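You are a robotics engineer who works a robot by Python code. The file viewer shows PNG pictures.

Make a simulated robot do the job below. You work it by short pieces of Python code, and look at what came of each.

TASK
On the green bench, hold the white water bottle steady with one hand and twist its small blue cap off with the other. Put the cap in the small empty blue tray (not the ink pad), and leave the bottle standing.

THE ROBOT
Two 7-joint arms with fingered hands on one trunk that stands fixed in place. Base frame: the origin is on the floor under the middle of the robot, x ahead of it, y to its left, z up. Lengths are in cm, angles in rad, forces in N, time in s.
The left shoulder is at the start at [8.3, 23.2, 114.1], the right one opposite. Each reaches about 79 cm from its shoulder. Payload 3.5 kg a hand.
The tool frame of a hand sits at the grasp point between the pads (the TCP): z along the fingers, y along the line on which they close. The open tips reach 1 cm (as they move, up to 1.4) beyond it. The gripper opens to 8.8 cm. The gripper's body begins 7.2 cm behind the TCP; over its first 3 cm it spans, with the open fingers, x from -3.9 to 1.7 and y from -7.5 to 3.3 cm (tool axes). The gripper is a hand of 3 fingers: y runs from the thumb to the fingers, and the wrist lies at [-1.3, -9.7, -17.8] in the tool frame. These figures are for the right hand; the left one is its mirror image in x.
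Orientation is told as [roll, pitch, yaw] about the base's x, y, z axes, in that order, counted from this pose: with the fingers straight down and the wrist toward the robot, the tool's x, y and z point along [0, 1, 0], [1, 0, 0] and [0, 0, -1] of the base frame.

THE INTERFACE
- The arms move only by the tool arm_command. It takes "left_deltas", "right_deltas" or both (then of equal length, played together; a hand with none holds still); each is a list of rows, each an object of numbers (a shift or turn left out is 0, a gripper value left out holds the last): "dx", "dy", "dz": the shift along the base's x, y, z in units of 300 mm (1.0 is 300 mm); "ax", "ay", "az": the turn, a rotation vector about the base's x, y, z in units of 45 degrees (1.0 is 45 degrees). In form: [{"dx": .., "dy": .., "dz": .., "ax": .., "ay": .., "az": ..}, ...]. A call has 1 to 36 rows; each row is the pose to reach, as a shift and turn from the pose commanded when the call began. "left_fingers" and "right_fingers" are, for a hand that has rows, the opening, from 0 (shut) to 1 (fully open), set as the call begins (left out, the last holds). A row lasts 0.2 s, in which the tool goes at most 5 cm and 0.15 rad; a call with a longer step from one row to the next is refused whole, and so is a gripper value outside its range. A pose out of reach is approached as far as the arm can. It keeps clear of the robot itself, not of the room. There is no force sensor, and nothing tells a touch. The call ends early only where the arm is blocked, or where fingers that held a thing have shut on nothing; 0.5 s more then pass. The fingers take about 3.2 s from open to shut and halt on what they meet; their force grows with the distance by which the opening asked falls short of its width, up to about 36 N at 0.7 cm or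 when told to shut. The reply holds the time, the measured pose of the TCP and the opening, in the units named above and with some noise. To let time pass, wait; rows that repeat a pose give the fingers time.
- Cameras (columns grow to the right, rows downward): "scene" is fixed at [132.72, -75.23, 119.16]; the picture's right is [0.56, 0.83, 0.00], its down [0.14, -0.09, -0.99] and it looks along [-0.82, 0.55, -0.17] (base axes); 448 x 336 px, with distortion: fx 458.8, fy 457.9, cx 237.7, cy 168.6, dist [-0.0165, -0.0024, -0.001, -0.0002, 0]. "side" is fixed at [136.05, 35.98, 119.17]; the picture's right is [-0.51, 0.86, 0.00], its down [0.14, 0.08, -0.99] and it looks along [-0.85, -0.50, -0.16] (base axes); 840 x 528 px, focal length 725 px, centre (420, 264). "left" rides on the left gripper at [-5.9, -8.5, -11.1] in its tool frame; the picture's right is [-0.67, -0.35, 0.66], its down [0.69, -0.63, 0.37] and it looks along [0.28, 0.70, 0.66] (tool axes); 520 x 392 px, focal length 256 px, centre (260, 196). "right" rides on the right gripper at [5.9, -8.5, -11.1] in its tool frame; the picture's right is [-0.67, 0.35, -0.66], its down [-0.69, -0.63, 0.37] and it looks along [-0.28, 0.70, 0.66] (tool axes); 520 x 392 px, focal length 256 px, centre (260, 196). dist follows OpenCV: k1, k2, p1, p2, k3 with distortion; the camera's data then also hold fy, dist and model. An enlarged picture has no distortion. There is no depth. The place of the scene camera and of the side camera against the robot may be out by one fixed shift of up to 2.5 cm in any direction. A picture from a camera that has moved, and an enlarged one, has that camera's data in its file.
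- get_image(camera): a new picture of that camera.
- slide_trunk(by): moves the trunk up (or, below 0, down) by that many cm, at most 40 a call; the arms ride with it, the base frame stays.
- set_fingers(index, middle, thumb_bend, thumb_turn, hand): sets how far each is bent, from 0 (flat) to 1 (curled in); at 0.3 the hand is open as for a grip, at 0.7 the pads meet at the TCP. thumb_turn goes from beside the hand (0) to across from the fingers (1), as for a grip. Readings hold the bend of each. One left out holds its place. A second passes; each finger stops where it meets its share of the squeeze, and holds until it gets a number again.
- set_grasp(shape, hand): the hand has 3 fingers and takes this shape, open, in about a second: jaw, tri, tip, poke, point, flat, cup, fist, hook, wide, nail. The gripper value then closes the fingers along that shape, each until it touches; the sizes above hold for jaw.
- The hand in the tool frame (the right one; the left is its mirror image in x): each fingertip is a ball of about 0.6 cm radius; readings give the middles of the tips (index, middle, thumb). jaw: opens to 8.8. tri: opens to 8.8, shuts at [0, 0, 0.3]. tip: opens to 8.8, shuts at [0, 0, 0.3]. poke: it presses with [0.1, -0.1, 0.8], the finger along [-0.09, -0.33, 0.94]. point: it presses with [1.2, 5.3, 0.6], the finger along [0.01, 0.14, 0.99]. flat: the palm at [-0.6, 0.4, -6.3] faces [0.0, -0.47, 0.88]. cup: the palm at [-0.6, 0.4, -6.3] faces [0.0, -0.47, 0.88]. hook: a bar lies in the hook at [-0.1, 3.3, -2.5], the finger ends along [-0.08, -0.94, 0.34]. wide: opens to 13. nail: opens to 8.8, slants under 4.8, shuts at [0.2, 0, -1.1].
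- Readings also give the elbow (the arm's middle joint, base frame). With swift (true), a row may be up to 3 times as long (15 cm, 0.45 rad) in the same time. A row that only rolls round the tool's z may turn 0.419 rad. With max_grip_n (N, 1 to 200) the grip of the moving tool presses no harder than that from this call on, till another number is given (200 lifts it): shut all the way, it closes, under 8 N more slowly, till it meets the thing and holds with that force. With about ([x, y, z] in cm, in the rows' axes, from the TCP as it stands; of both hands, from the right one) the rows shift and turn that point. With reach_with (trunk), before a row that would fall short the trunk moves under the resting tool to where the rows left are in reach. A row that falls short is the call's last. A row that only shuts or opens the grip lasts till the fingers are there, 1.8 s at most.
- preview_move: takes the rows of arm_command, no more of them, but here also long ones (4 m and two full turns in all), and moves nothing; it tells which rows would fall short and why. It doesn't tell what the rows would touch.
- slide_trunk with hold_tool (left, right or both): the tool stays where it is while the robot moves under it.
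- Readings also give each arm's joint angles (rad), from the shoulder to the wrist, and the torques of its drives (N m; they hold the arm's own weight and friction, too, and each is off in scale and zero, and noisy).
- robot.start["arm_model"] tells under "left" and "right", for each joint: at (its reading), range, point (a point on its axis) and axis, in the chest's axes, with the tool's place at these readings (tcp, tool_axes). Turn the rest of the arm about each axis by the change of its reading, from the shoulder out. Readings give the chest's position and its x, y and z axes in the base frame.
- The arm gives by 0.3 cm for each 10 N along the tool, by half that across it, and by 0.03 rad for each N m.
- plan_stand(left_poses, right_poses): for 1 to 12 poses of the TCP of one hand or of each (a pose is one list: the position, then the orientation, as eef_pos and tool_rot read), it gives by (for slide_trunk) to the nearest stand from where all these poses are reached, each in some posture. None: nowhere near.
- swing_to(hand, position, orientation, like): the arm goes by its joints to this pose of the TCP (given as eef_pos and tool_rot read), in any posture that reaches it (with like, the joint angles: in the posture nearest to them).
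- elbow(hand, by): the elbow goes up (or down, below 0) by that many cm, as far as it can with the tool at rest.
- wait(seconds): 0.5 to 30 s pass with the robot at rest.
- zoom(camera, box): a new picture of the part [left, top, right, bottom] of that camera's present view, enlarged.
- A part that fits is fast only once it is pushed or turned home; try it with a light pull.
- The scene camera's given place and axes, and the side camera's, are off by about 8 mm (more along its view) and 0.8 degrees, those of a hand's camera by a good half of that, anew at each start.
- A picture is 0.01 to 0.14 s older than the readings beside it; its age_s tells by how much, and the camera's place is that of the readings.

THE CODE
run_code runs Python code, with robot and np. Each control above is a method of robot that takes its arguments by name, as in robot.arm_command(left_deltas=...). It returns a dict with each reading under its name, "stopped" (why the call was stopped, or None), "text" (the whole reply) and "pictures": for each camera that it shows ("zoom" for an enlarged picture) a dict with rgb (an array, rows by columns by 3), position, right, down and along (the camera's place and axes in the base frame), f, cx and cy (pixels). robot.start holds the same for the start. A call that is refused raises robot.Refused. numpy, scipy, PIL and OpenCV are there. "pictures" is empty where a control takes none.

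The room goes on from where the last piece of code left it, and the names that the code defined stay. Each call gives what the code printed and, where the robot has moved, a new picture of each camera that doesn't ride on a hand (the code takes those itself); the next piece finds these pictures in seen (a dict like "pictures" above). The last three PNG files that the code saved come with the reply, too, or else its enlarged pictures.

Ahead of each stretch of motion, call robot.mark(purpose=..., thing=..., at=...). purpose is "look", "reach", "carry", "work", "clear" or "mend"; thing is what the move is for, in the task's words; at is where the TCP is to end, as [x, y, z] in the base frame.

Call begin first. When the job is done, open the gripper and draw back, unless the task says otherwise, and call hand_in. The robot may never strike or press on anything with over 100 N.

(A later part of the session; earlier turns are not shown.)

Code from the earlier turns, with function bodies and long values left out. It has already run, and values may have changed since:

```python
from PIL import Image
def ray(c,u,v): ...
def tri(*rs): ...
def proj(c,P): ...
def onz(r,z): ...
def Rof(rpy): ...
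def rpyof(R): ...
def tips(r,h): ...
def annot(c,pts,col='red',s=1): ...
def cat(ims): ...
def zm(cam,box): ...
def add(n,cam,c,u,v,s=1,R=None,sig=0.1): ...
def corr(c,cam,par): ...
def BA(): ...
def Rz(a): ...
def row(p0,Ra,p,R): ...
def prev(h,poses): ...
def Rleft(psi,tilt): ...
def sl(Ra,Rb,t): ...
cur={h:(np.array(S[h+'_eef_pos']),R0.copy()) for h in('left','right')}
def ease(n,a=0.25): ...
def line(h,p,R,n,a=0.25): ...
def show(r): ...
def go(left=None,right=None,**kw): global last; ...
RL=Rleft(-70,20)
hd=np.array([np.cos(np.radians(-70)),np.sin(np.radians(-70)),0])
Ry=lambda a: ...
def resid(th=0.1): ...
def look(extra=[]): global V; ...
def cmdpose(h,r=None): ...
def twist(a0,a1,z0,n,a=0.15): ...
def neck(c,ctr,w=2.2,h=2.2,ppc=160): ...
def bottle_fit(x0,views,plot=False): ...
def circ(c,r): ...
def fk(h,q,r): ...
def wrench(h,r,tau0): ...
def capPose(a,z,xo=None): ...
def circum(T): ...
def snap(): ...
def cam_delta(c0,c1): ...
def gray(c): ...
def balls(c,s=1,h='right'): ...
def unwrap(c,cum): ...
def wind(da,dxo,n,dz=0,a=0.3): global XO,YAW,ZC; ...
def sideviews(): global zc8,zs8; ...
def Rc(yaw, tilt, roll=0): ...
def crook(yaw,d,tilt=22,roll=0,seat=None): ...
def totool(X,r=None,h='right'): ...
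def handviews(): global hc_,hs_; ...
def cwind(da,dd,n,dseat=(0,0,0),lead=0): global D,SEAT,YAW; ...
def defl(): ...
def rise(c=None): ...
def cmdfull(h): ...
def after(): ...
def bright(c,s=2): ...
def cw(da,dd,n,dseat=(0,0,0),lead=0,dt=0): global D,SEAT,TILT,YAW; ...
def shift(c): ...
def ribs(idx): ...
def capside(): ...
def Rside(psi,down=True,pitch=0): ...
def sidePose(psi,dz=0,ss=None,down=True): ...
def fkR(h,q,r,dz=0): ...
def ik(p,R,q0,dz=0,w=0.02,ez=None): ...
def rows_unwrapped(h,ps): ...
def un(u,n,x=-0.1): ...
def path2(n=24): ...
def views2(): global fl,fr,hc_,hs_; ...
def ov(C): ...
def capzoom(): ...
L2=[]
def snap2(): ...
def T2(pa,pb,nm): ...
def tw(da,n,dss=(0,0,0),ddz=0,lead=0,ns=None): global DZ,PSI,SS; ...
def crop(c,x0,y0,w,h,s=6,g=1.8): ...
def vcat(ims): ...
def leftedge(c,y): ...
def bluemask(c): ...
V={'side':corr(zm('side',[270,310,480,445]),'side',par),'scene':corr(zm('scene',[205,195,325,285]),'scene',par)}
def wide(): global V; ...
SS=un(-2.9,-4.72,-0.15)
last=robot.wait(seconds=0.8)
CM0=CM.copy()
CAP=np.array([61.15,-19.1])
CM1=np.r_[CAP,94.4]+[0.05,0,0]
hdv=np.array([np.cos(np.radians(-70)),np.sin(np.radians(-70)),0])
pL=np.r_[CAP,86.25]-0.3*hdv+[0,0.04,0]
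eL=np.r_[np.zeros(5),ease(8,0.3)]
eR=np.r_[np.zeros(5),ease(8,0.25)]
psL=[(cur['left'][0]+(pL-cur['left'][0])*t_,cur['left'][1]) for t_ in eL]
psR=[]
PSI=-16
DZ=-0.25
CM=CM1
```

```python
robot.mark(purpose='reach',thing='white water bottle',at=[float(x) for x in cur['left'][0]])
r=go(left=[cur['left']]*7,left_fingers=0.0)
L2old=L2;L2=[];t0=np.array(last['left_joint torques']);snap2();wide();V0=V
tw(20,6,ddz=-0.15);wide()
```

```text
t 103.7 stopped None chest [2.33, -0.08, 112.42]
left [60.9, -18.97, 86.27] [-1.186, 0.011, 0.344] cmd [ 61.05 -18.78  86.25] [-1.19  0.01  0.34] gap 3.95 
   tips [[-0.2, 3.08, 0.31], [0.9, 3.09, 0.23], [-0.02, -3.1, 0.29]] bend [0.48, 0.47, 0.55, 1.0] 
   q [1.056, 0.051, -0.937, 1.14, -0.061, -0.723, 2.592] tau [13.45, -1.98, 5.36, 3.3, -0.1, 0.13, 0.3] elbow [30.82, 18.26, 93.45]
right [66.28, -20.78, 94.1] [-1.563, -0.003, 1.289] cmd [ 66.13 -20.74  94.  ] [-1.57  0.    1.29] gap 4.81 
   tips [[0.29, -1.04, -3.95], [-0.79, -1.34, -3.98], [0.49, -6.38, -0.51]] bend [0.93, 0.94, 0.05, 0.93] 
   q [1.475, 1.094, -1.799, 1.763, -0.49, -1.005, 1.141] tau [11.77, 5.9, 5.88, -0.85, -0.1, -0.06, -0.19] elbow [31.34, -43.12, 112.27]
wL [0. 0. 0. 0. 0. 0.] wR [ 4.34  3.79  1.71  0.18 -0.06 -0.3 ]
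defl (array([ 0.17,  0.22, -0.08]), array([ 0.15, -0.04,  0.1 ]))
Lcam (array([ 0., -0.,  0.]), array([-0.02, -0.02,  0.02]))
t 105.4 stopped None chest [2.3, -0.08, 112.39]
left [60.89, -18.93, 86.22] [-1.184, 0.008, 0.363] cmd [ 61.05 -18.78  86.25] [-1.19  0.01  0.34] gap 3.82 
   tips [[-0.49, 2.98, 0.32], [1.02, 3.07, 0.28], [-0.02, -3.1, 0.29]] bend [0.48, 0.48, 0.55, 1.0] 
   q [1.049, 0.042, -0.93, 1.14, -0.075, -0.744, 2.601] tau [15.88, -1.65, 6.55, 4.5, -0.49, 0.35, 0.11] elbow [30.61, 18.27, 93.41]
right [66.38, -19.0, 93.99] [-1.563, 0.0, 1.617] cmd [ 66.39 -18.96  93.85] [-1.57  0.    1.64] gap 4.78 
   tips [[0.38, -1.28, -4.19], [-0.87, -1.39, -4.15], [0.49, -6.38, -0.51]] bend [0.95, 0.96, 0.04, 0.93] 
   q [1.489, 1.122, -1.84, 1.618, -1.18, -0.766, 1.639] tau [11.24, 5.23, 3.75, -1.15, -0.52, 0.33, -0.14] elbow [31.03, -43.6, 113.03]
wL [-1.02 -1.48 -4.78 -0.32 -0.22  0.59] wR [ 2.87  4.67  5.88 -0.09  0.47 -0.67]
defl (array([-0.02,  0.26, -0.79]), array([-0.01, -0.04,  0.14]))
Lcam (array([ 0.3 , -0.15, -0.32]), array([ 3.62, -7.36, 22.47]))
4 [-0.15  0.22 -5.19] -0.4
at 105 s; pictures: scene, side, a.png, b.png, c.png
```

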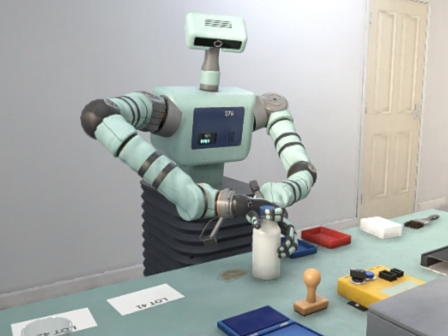

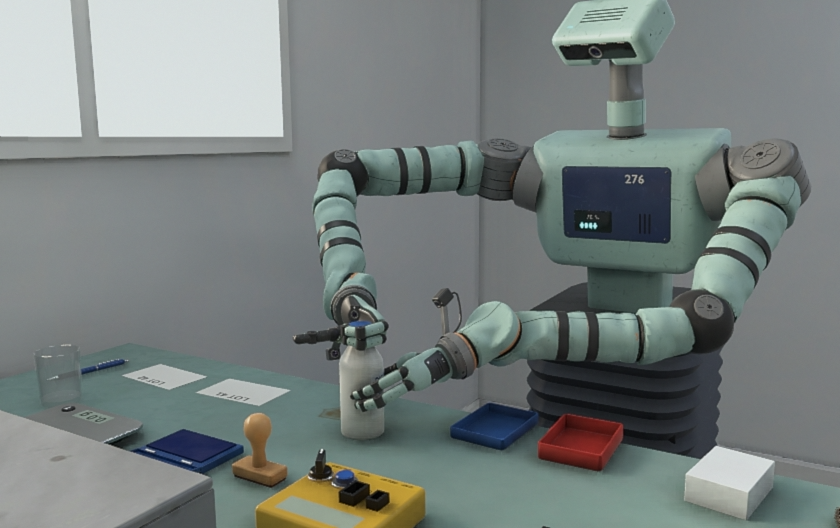

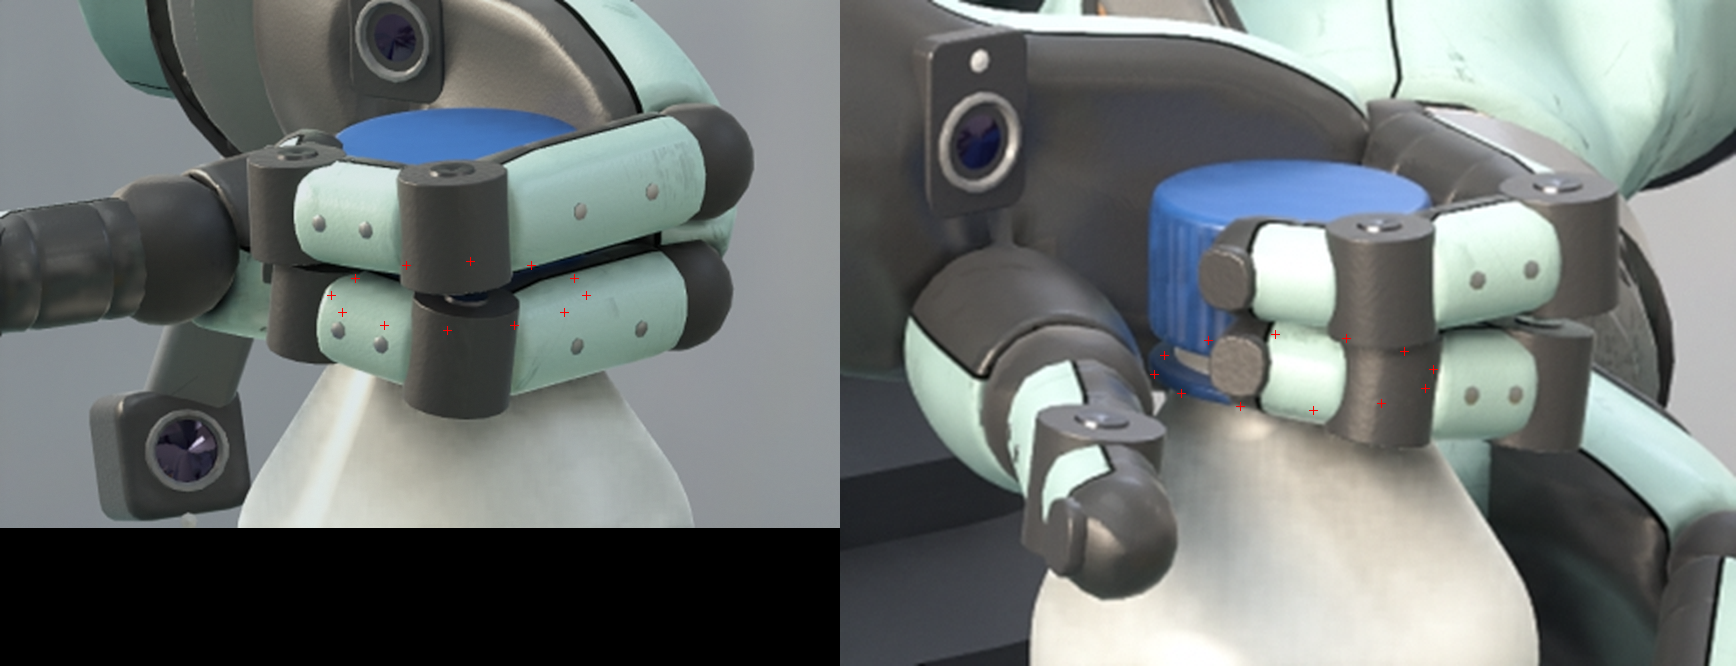

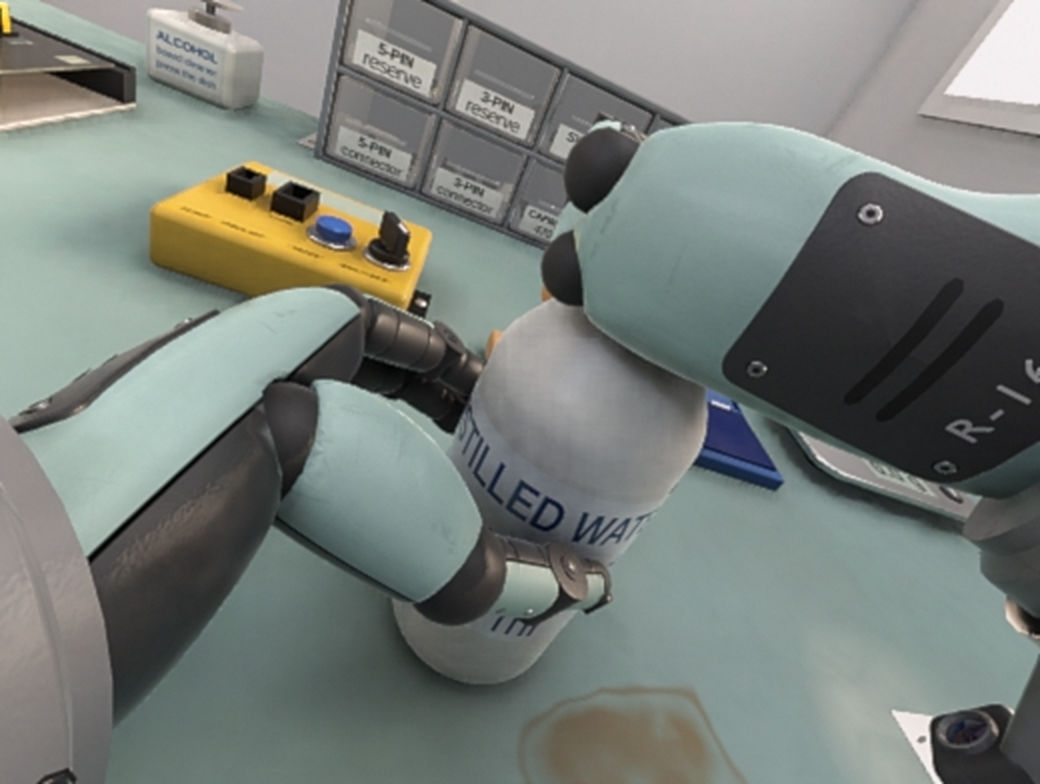

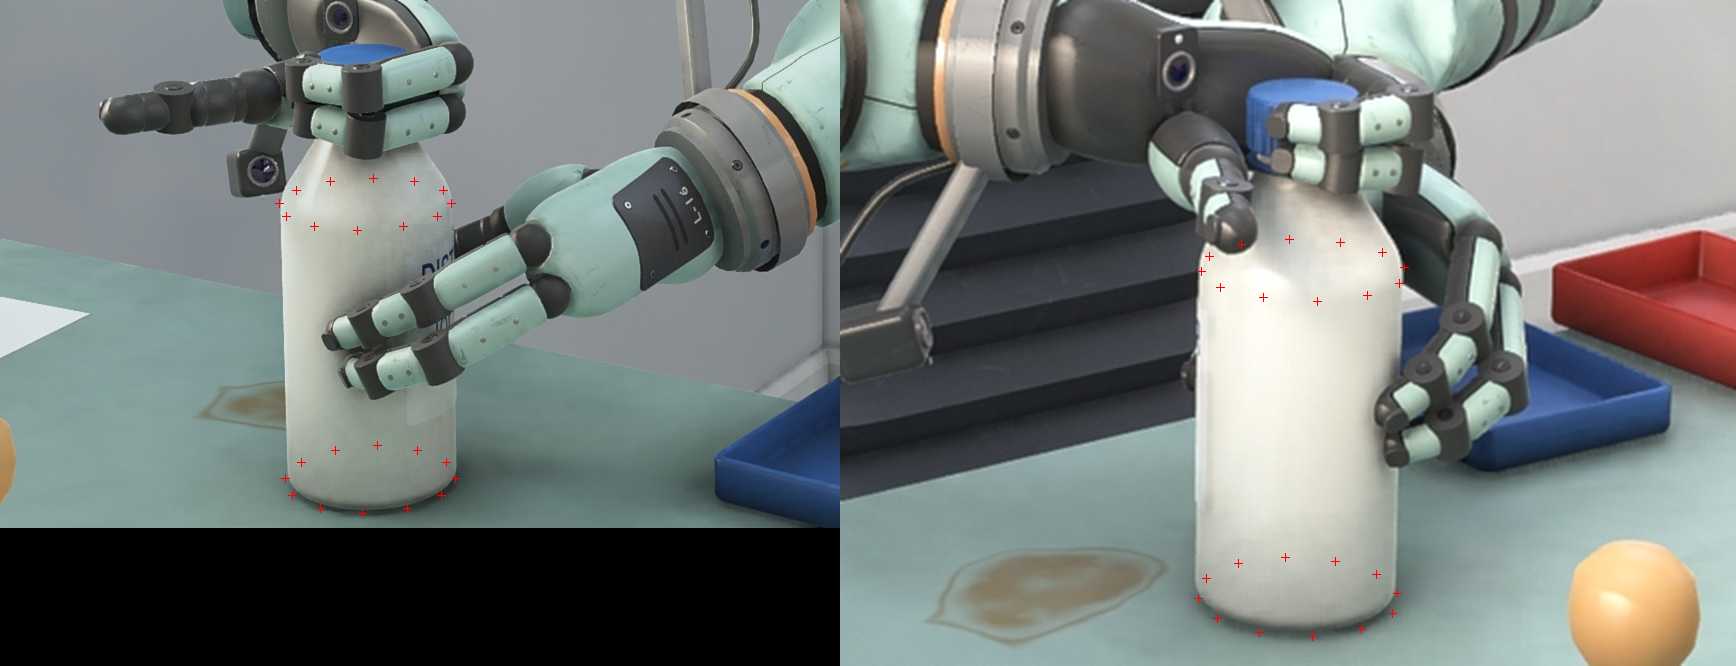

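```python
tw(12,4,ddz=0.3);wide()
```

```text
t 107.2 stopped None chest [2.46, -0.22, 112.49]
left [61.14, -18.8, 86.23] [-1.184, 0.013, 0.37] cmd [ 61.05 -18.78  86.25] [-1.19  0.01  0.34] gap 3.8 
   tips [[-0.76, 2.99, 0.33], [1.02, 3.07, 0.28], [-0.04, -3.22, 0.28]] bend [0.48, 0.48, 0.55, 0.99] 
   q [1.045, 0.04, -0.925, 1.148, -0.072, -0.757, 2.604] tau [16.06, -2.89, 5.55, 4.63, -0.42, 0.66, 0.04] elbow [30.38, 18.11, 93.11]
right [66.33, -17.85, 94.08] [-1.57, -0.002, 1.828] cmd [ 66.25 -17.88  94.15] [-1.57  0.    1.85] gap 4.78 
   tips [[0.17, -1.45, -4.37], [-0.81, -1.52, -4.28], [0.43, -6.5, -0.53]] bend [0.96, 0.96, 0.04, 0.93] 
   q [1.531, 1.1, -1.911, 1.494, -1.585, -0.845, 2.087] tau [14.99, 4.85, 8.72, -1.02, -0.6, -0.93, -0.03] elbow [31.24, -42.64, 113.59]
wL [-2.09  2.29 -2.89 -0.25 -0.04  0.58] wR [-0.18  1.39 -1.55 -0.26  0.09 -0.71]
defl (array([ 0.06,  0.04, -0.73]), array([ 0.08,  0.03, -0.07]))
Lcam (array([ 0.25,  0.01, -0.19]), array([-0.56,  0.25, 27.4 ]))
16 [-0.15  0.22 -5.19] -0.10000000000000003
at 107 s; pictures: scene, side, a.png, b.png, c.png
```

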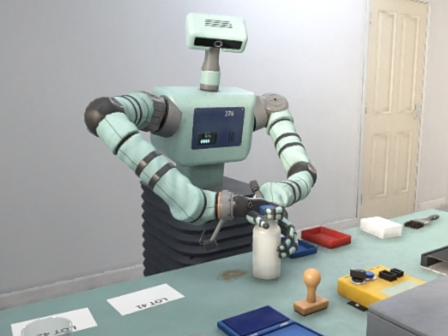

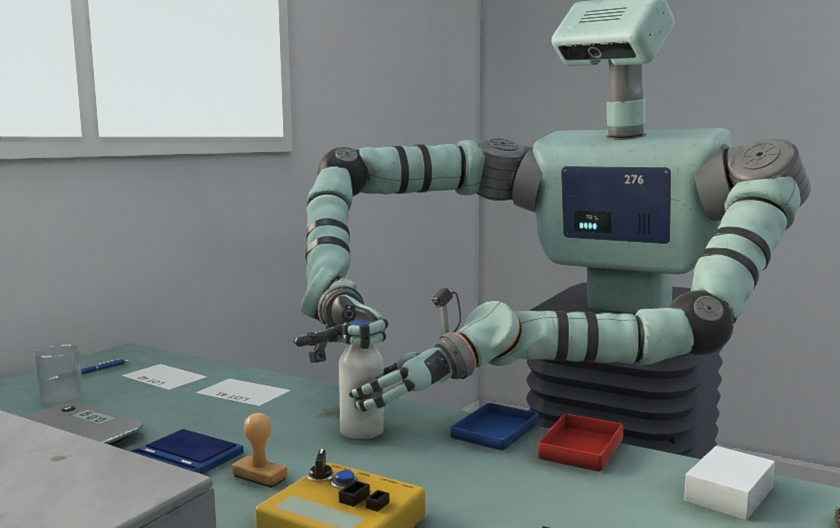

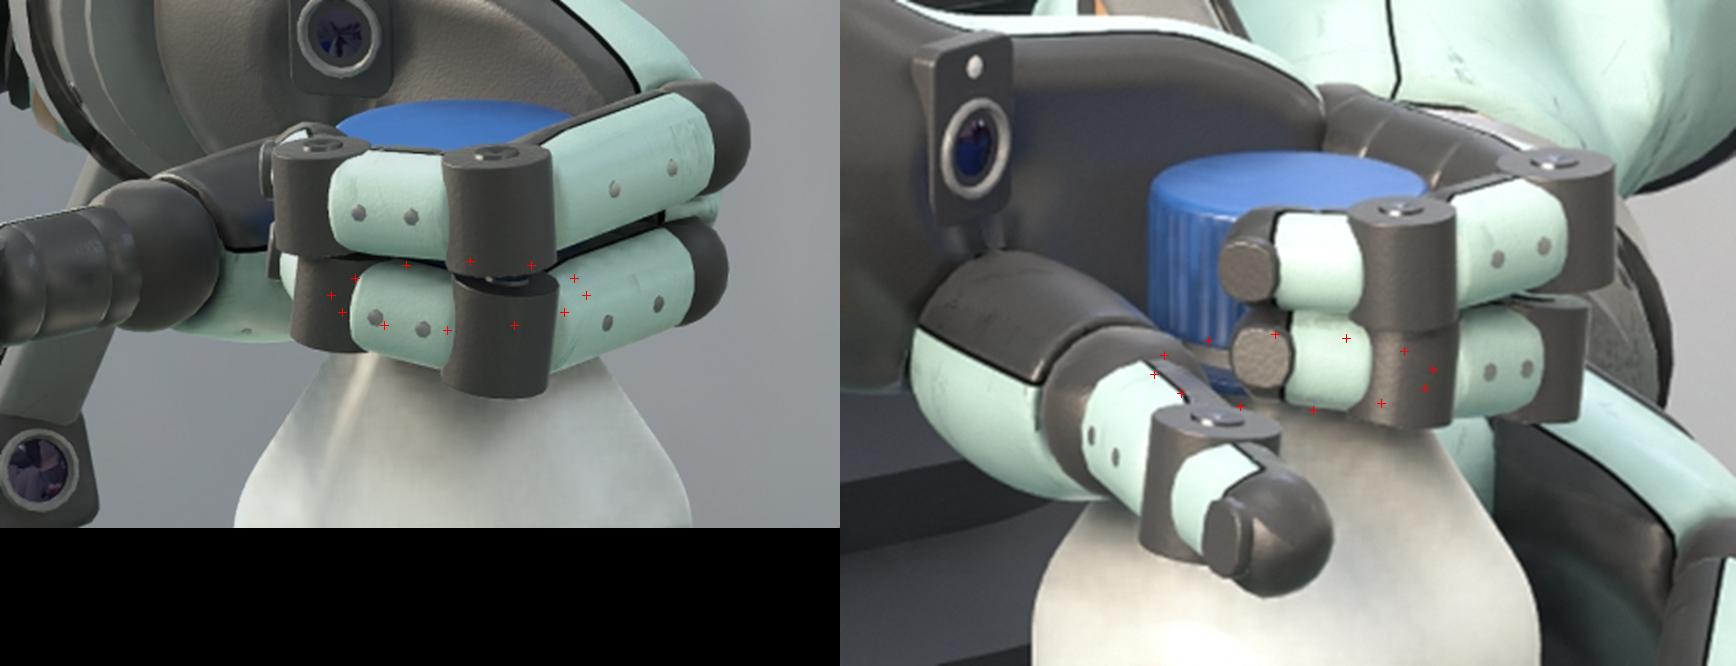

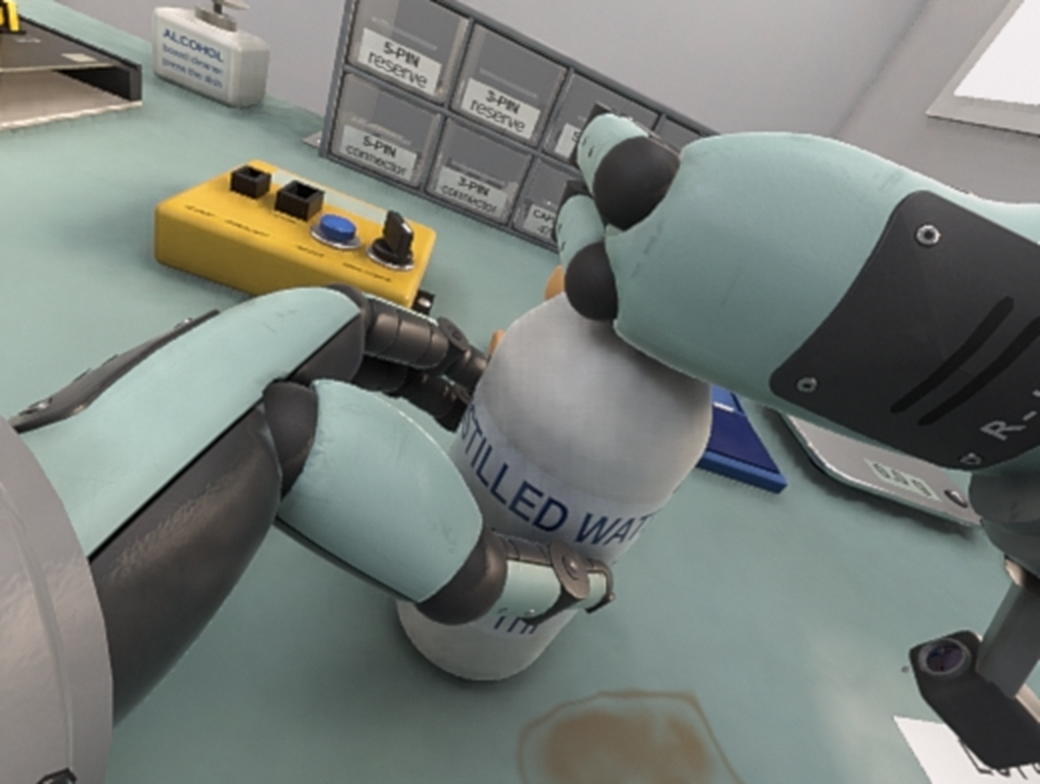

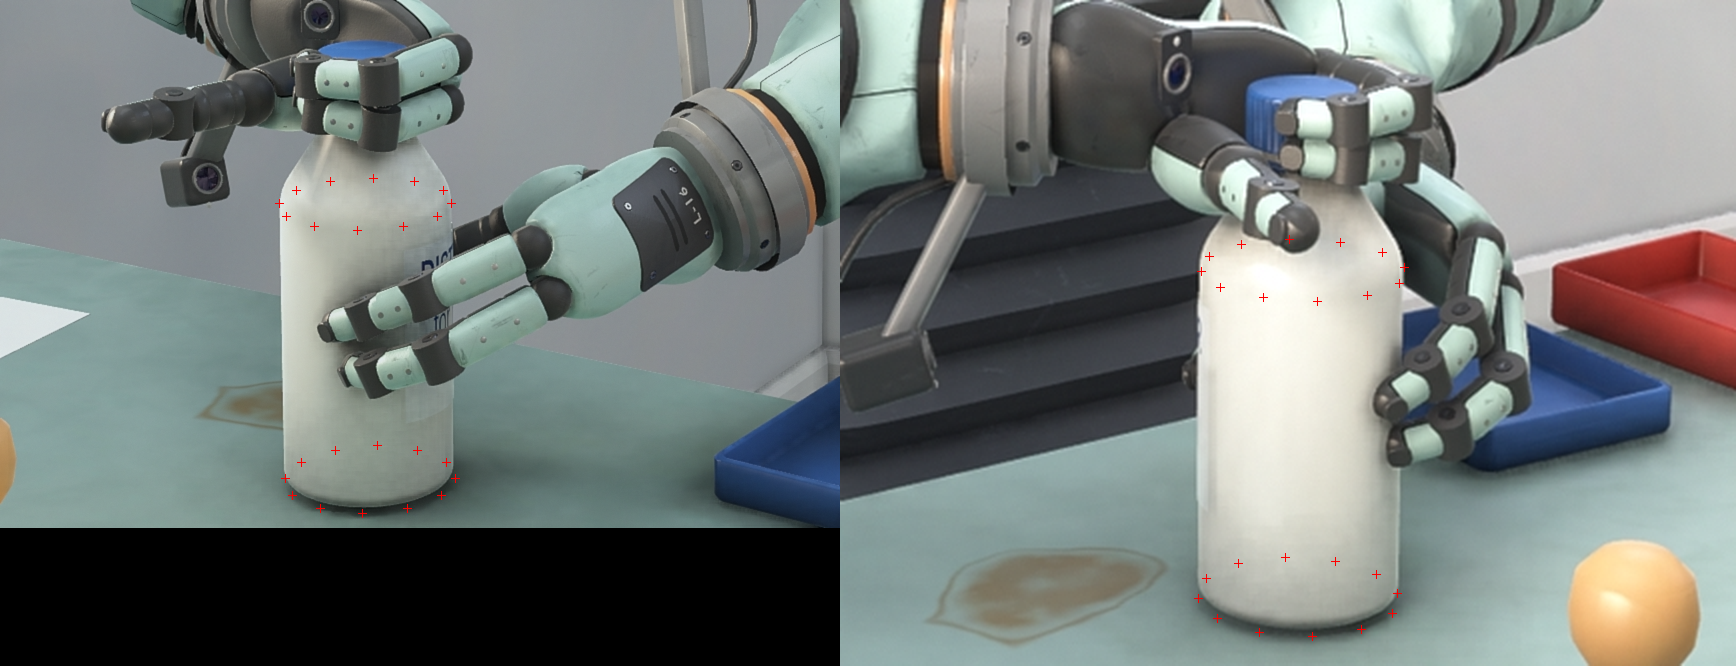

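```python
def ribstrip(LL):
    ims=[]
    for L in LL:
        c=L[2];m=bluemask(c);xs=np.arange(200,260);yt=min(np.argmax(m[60:120,x]&(c['rgb'][60:120,x,2]>110))+60 for x in xs)
        x=leftedge(c,yt+45);print(x,yt);ims.append(crop(c,x-5,yt+30,70,45,s=8,g=1.3).resize((1120,200)))
    return vcat(ims)
ribstrip(L2[-3:]).save('a.png')
cat([crop(L[3],215,195,130,110,s=4,g=1.3) for L in L2[-3:]]).save('b.png')
```

```text
0 81
Traceback (most recent call last):
  File "code108", line 7, in <module>
    ribstrip(L2[-3:]).save('a.png')
    ~~~~~~~~^^^^^^^^^
  File "code108", line 5, in ribstrip
    x=leftedge(c,yt+45);print(x,yt);ims.append(crop(c,x-5,yt+30,70,45,s=8,g=1.3).resize((1120,200)))
                                               ~~~~^^^^^^^^^^^^^^^^^^^^^^^^^^^^^
  File "code92", line 2, in crop
    a=c['rgb'][y0:y0+h,x0:x0+w].astype(float);a=cv2.resize(a,None,fx=s,fy=s,interpolation=cv2.INTER_CUBIC)
                                                ~~~~~~~~~~^^^^^^^^^^^^^^^^^^^^^^^^^^^^^^^^^^^^^^^^^^^^^^^^
cv2.error: OpenCV(4.12.0) /io/opencv/modules/imgproc/src/resize.cpp:4208: error: (-215:Assertion failed) !ssize.empty() in function 'resize'
at 107 s; pictures: none, as the robot has not moved
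```

```python
def leftedge(c,y):
    a=c['rgb'][y,130:].astype(float);m=(a[:,2]>1.6*a[:,0])&(a[:,2]>70);return int(np.argmax(m))+130
ribstrip(L2[-3:]).save('a.png')
cat([crop(L[3],215,195,130,110,s=4,g=1.3) for L in L2[-3:]]).save('b.png')
```

```text
130 81
154 80
154 75
at 107 s; pictures: a.png, b.png
```

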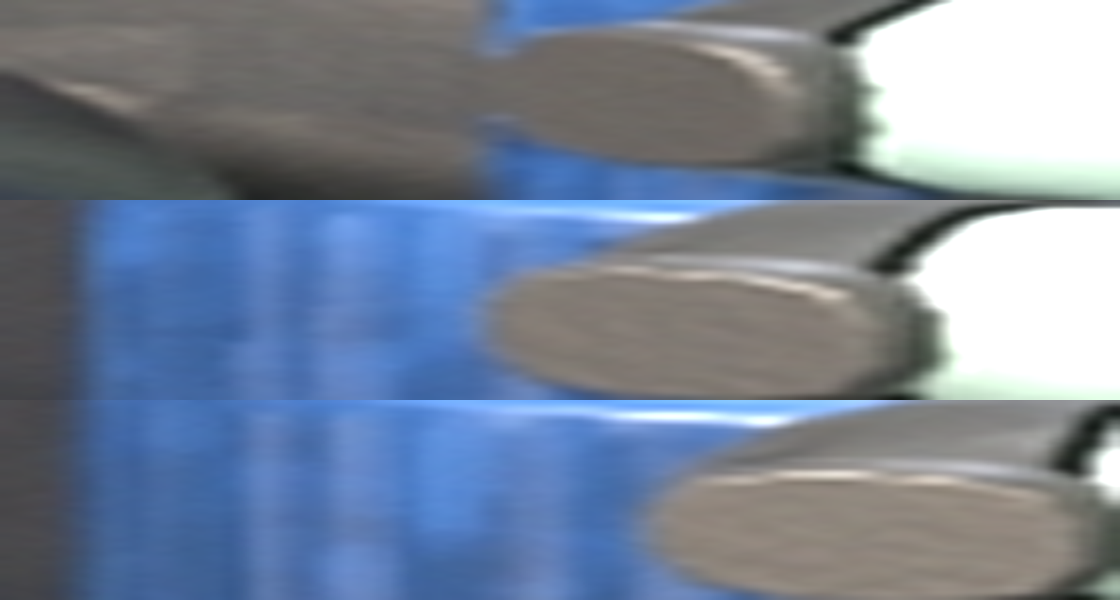

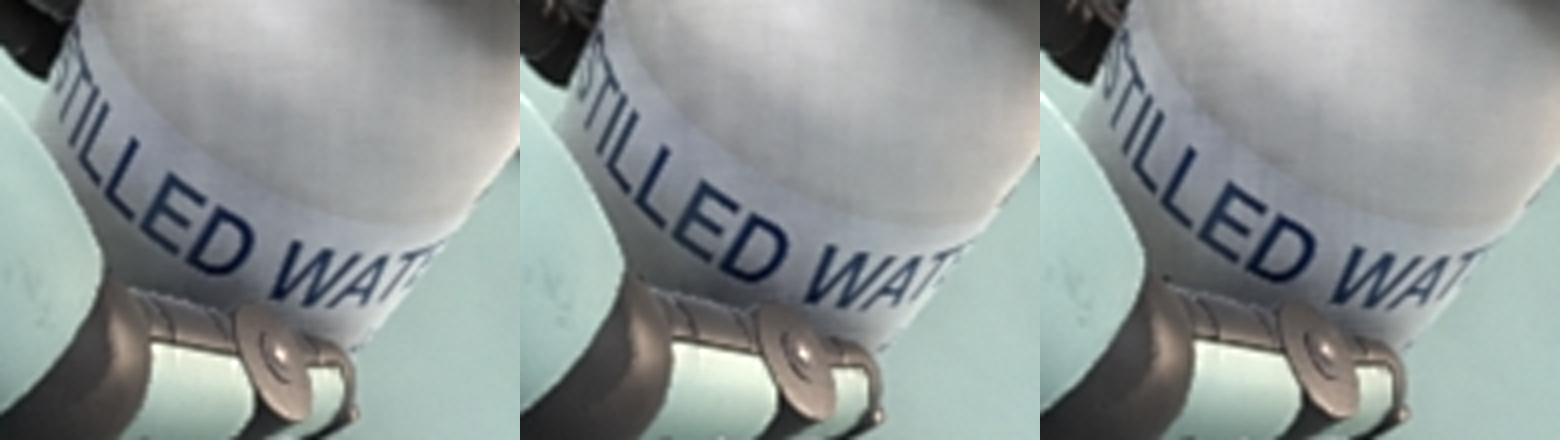

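```python
robot.mark(purpose='work',thing='small blue cap',at=[float(x) for x in cur['right'][0]])
last=robot.set_fingers(index=1.0,middle=1.0,thumb_bend=0.85,thumb_turn=1.0,hand='right');show(last)
last=robot.wait(seconds=1.2);show(last)
snap2();wide()
```

```text
t 108.4 stopped None chest [2.46, -0.22, 112.49]
left [61.17, -18.76, 86.19] [-1.183, 0.017, 0.369] cmd [ 61.05 -18.78  86.25] [-1.19  0.01  0.34] gap 3.8 
   tips [[-0.76, 2.99, 0.33], [1.02, 3.07, 0.28], [-0.26, -3.21, 0.3]] bend [0.48, 0.49, 0.55, 0.99] 
   q [1.045, 0.042, -0.925, 1.147, -0.068, -0.757, 2.604] tau [15.79, -4.59, 5.22, 5.12, -0.37, 0.58, -0.15] elbow [30.38, 18.11, 93.11]
right [66.32, -17.85, 94.08] [-1.571, -0.003, 1.826] cmd [ 66.25 -17.88  94.15] [-1.57  0.    1.85] gap 2.46 
   tips [[0.46, -0.84, -3.86], [-0.94, -0.7, -3.61], [0.13, 0.02, -0.17]] bend [0.93, 0.92, 0.76, 1.0] 
   q [1.531, 1.1, -1.911, 1.492, -1.587, -0.848, 2.087] tau [15.31, 4.57, 8.91, -0.66, -0.49, -0.87, 0.13] elbow [31.24, -42.64, 113.59]
t 109.6 stopped None chest [2.46, -0.22, 112.49]
left [61.18, -18.81, 86.26] [-1.185, 0.016, 0.362] cmd [ 61.05 -18.78  86.25] [-1.19  0.01  0.34] gap 3.8 
   tips [[-0.76, 2.99, 0.33], [0.86, 3.02, 0.33], [-0.18, -3.07, 0.32]] bend [0.48, 0.48, 0.55, 0.99] 
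   q [1.049, 0.045, -0.927, 1.147, -0.061, -0.747, 2.599] tau [13.47, -4.48, 3.75, 4.07, -0.18, 0.42, -0.23] elbow [30.45, 17.96, 93.52]
right [66.13, -17.8, 93.99] [-1.572, -0.004, 1.829] cmd [ 66.25 -17.88  94.15] [-1.57  0.    1.85] gap 2.22 
   tips [[0.46, -0.72, -3.96], [-0.89, -0.66, -3.61], [0.18, 0.83, -0.62]] bend [0.93, 0.9, 0.8, 0.99] 
   q [1.529, 1.098, -1.911, 1.492, -1.59, -0.853, 2.094] tau [17.37, 6.6, 11.24, -1.71, -0.03, -1.02, -0.25] elbow [31.39, -42.86, 113.35]
wL [ 1.41  4.11  1.04 -0.45  0.17  0.08] wR [ 0.74  0.27 -7.88  0.33 -0.33  0.56]
defl (array([ 0.14, -0.  , -0.7 ]), array([-0.12,  0.08, -0.16]))
Lcam (array([ 0.35, -0.03, -0.04]), array([-4.06,  7.09, 21.4 ]))
at 110 s; pictures: scene, side, a.png, b.png, c.png
```

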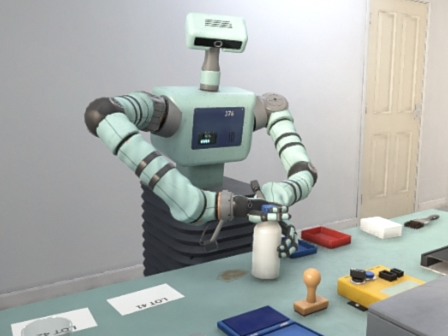

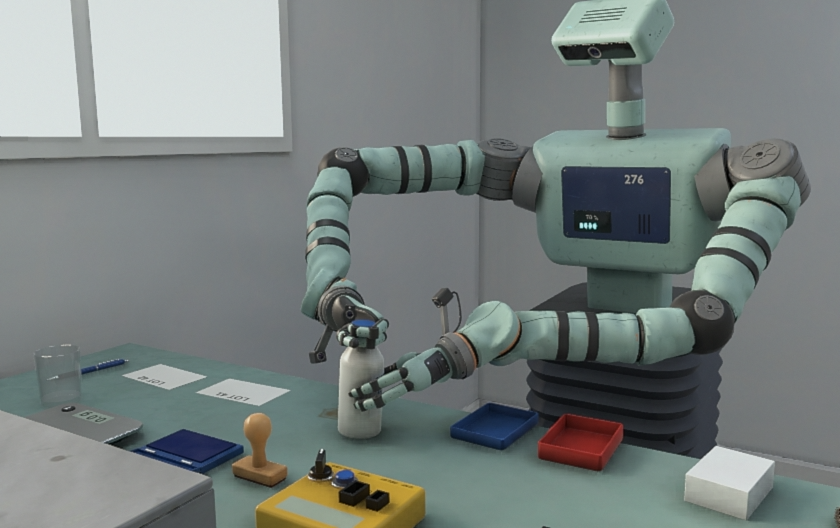

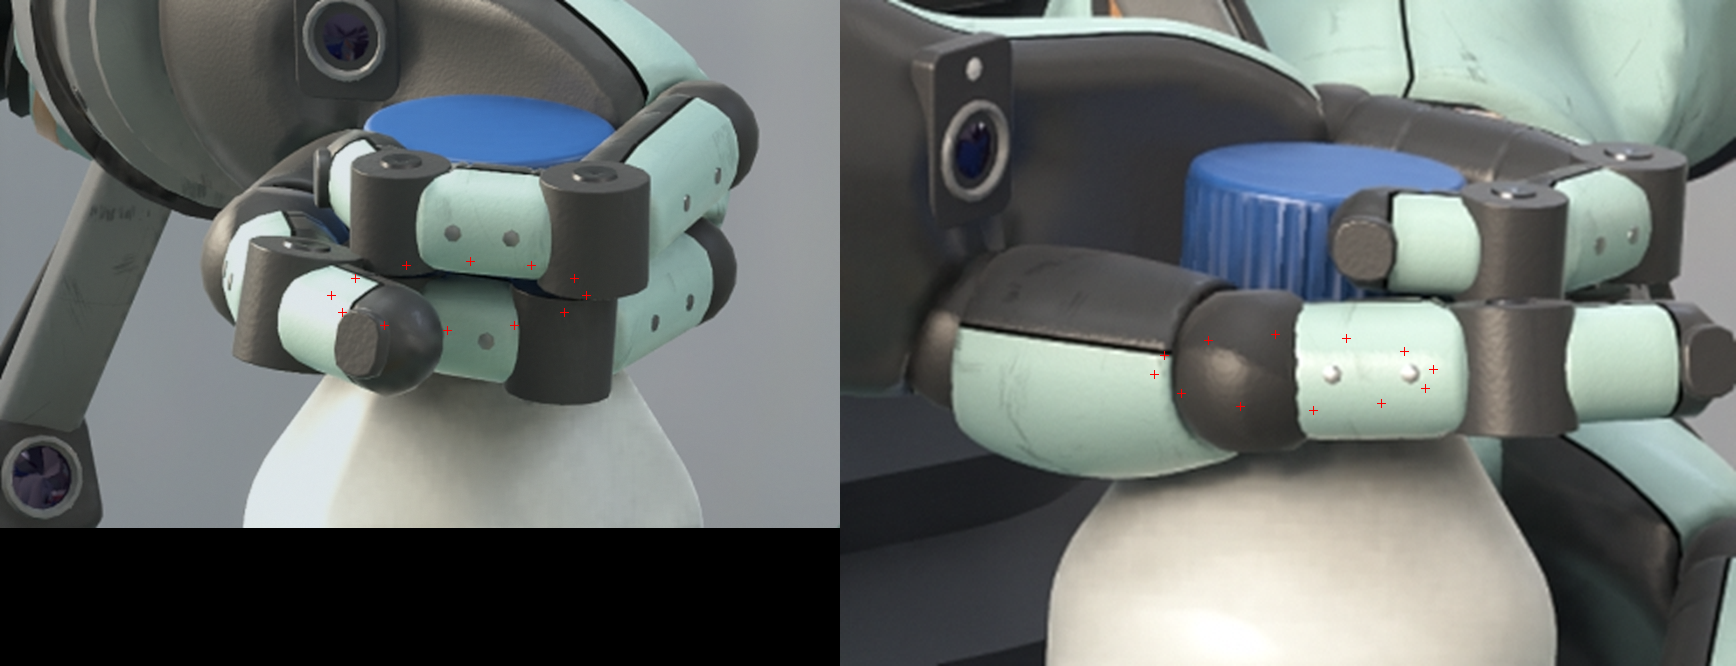

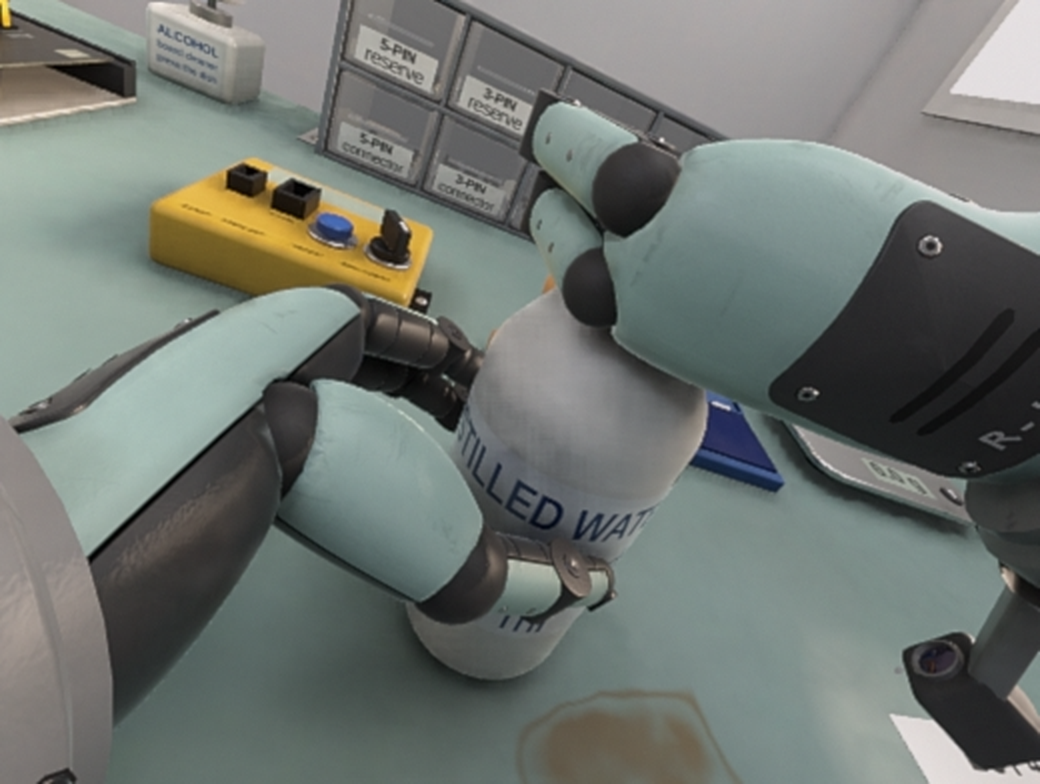

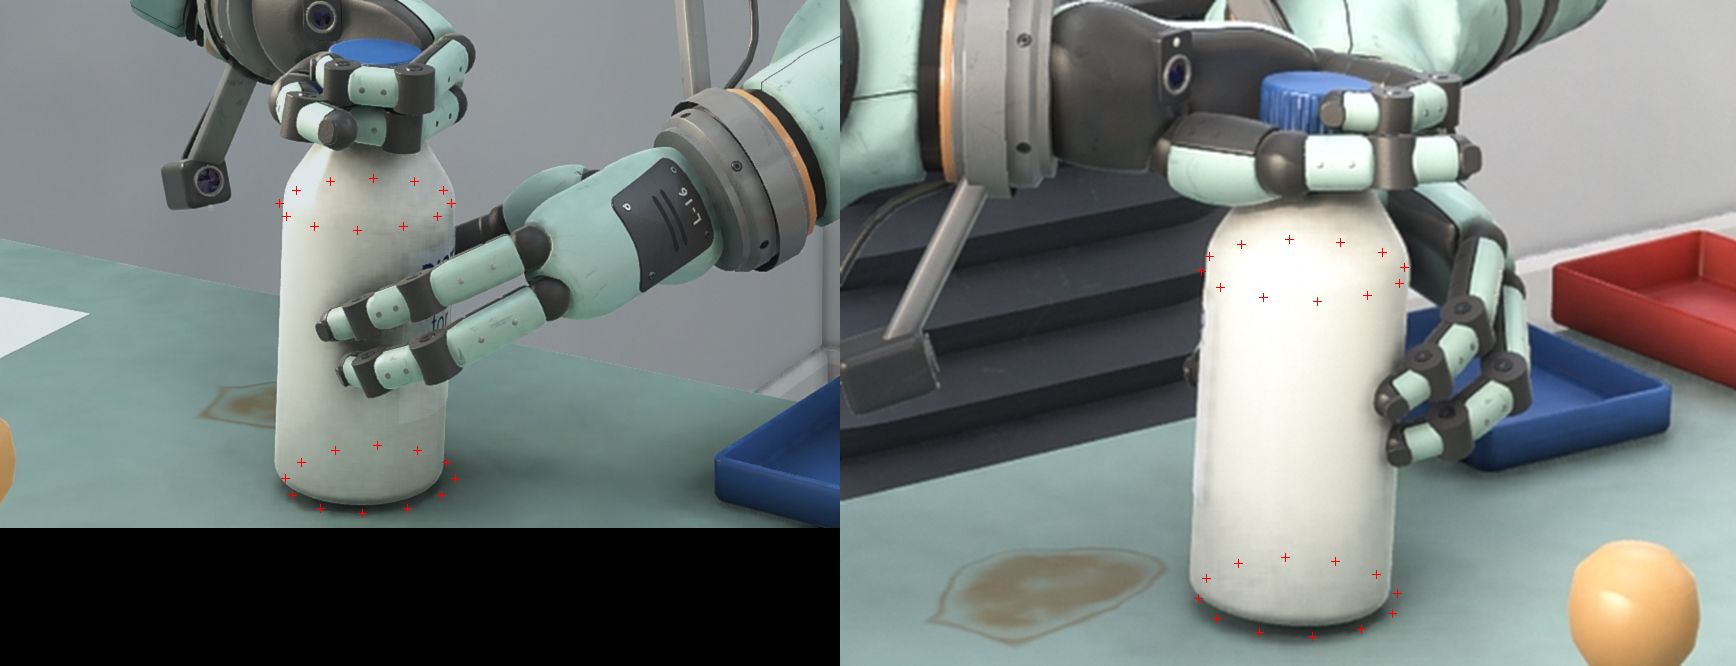

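```python
ribstrip(L2[-3:]).save('a.png')
cat([crop(L[3],215,195,130,110,s=4,g=1.3) for L in L2[-3:]]).save('b.png')
_,a,b,fl,zr=L2[-1]
T2((490,131),(1325,172),'captop');T2((262,255),(1250,370),'tMCP')
Image.fromarray(np.clip(255*(zr['rgb']/255.)**0.6,0,255).astype(np.uint8)).resize((1040,784),Image.LANCZOS).save('c.png')
```

```text
154 80
154 75
171 71
captop [-1.38  0.49 -5.09] u,n -1.97 -4.72 [0.04 0.04]
tMCP [ 0.16 -2.2  -4.08] u,n -3.86 -2.56 [0.01 0.01]
at 110 s; pictures: a.png, b.png, c.png
```

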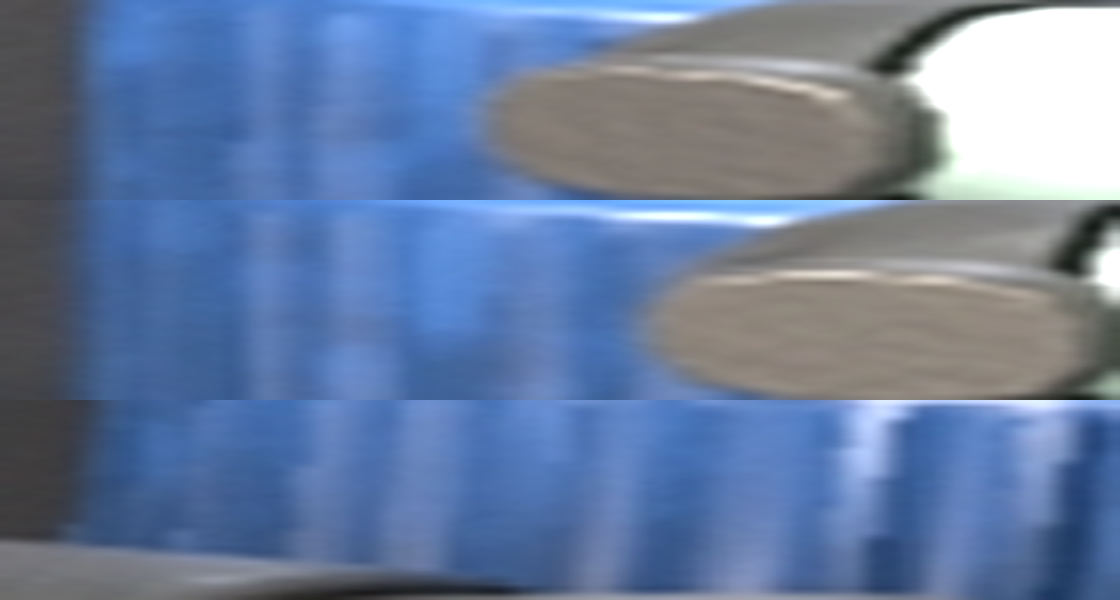

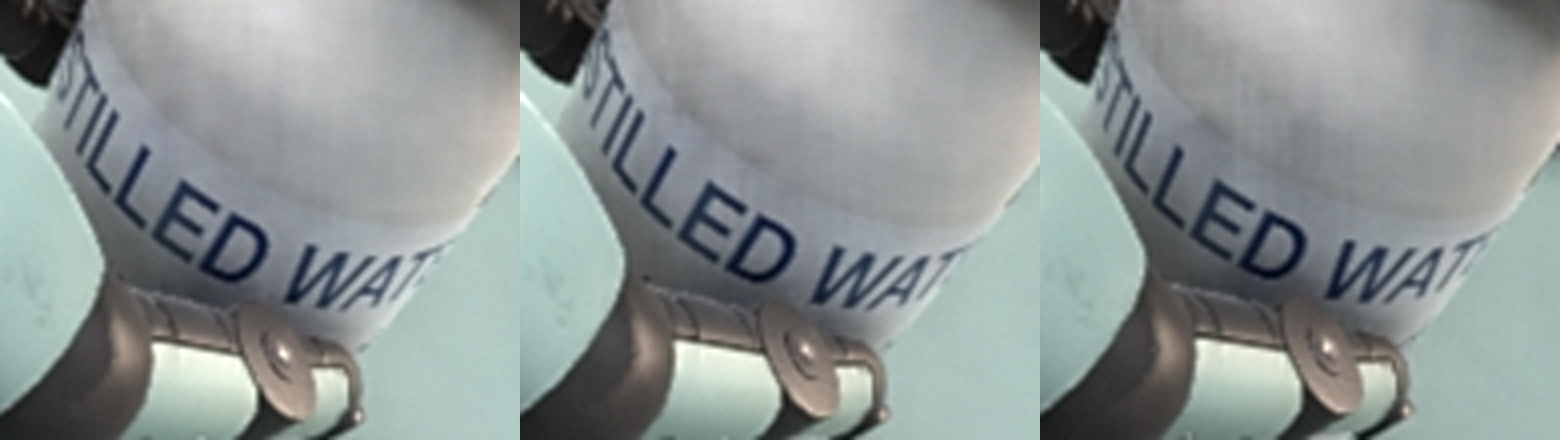

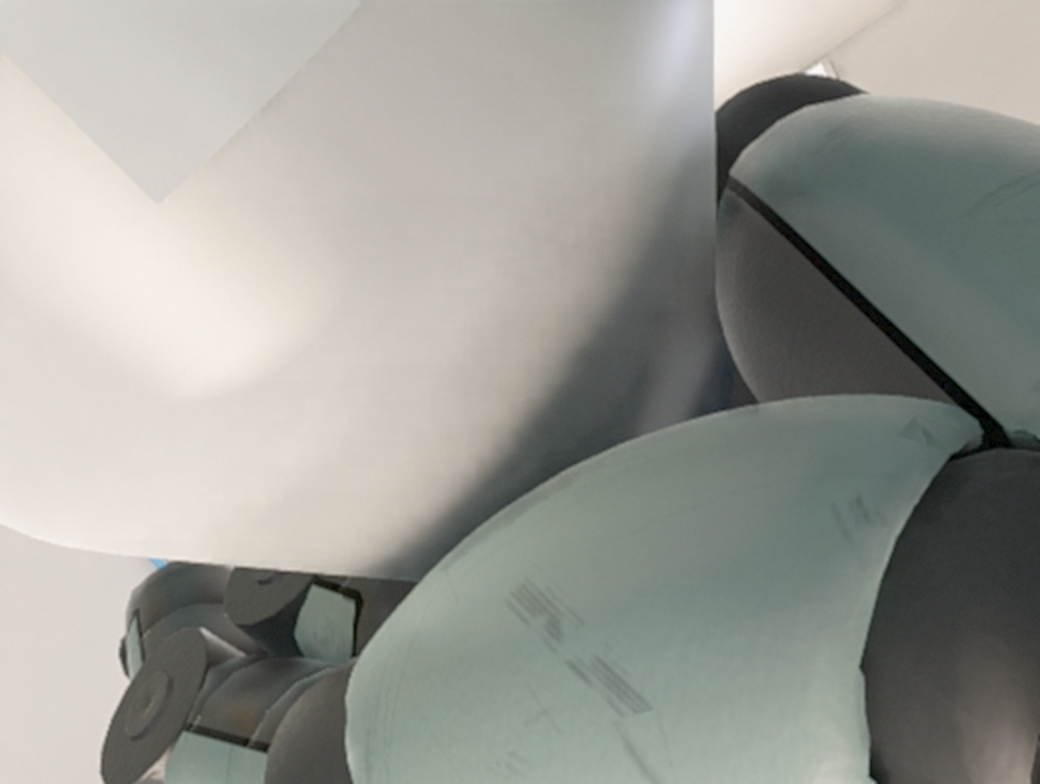

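```python
def tw2(da,n,dss=(0,0,0),ddz=0,dL=(0,0,0),lead=0,ns=None):
    global PSI,SS,DZ
    ds=np.array(dss,float);ns=ns or n
    es=np.r_[ease(ns,0.3),np.ones(n-ns)];ta=np.r_[np.zeros(lead),ease(n-lead,0.3)]
    ps=[sidePose(PSI+da*a,DZ+ddz*s,SS+ds*s) for s,a in zip(es,ta)]
    pl=[(cur['left'][0]+np.array(dL)*s,cur['left'][1]) for s in es]
    robot.mark(purpose='work',thing='small blue cap',at=[float(x) for x in ps[-1][0]])
    r=go(left=pl,right=ps);PSI+=da;SS=SS+ds;DZ+=ddz
    snap2();print(PSI,SS,DZ)
tw2(13,5,dss=un(-1.9,-4.72,-0.15)-SS,ddz=0.1,dL=(0,0,-0.45));wide()
```

```text
t 110.9 stopped None chest [2.47, -0.22, 112.49]
left [61.3, -18.86, 86.15] [-1.189, 0.015, 0.368] cmd [ 61.05 -18.78  85.8 ] [-1.19  0.01  0.34] gap 3.83 
   tips [[-0.78, 2.95, 0.22], [0.74, 2.96, 0.34], [-0.18, -3.07, 0.32]] bend [0.48, 0.48, 0.55, 0.99] 
   q [1.045, 0.037, -0.923, 1.134, -0.082, -0.74, 2.606] tau [10.31, -2.23, 1.19, 1.91, 0.23, 0.23, -0.5] elbow [30.79, 17.99, 93.3]
right [65.81, -17.06, 94.05] [-1.584, -0.006, 2.052] cmd [ 65.89 -17.13  94.25] [-1.57  0.    2.08] gap 2.19 
   tips [[0.52, -0.76, -3.98], [-0.89, -0.66, -3.61], [0.18, 0.83, -0.62]] bend [0.93, 0.9, 0.8, 0.99] 
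   q [1.552, 1.028, -1.979, 1.293, -1.831, -1.1, 2.491] tau [20.97, 7.31, 13.22, -3.55, 0.71, -1.17, -0.35] elbow [32.9, -41.19, 113.58]
wL [ 2.83  1.04  7.92 -0.13  0.44  0.72] wR [ -6.02   1.51 -11.51   0.19  -0.23  -0.66]
defl (array([ 0.38, -0.29, -0.83]), array([-0.08,  0.07, -0.2 ]))
Lcam (array([ 0.12,  0.03, -0.32]), array([-6.63, -0.93, 22.01]))
29 [-0.15  0.55 -5.06] -2.7755575615628914e-17
at 111 s; pictures: scene, side, a.png, b.png, c.png
```

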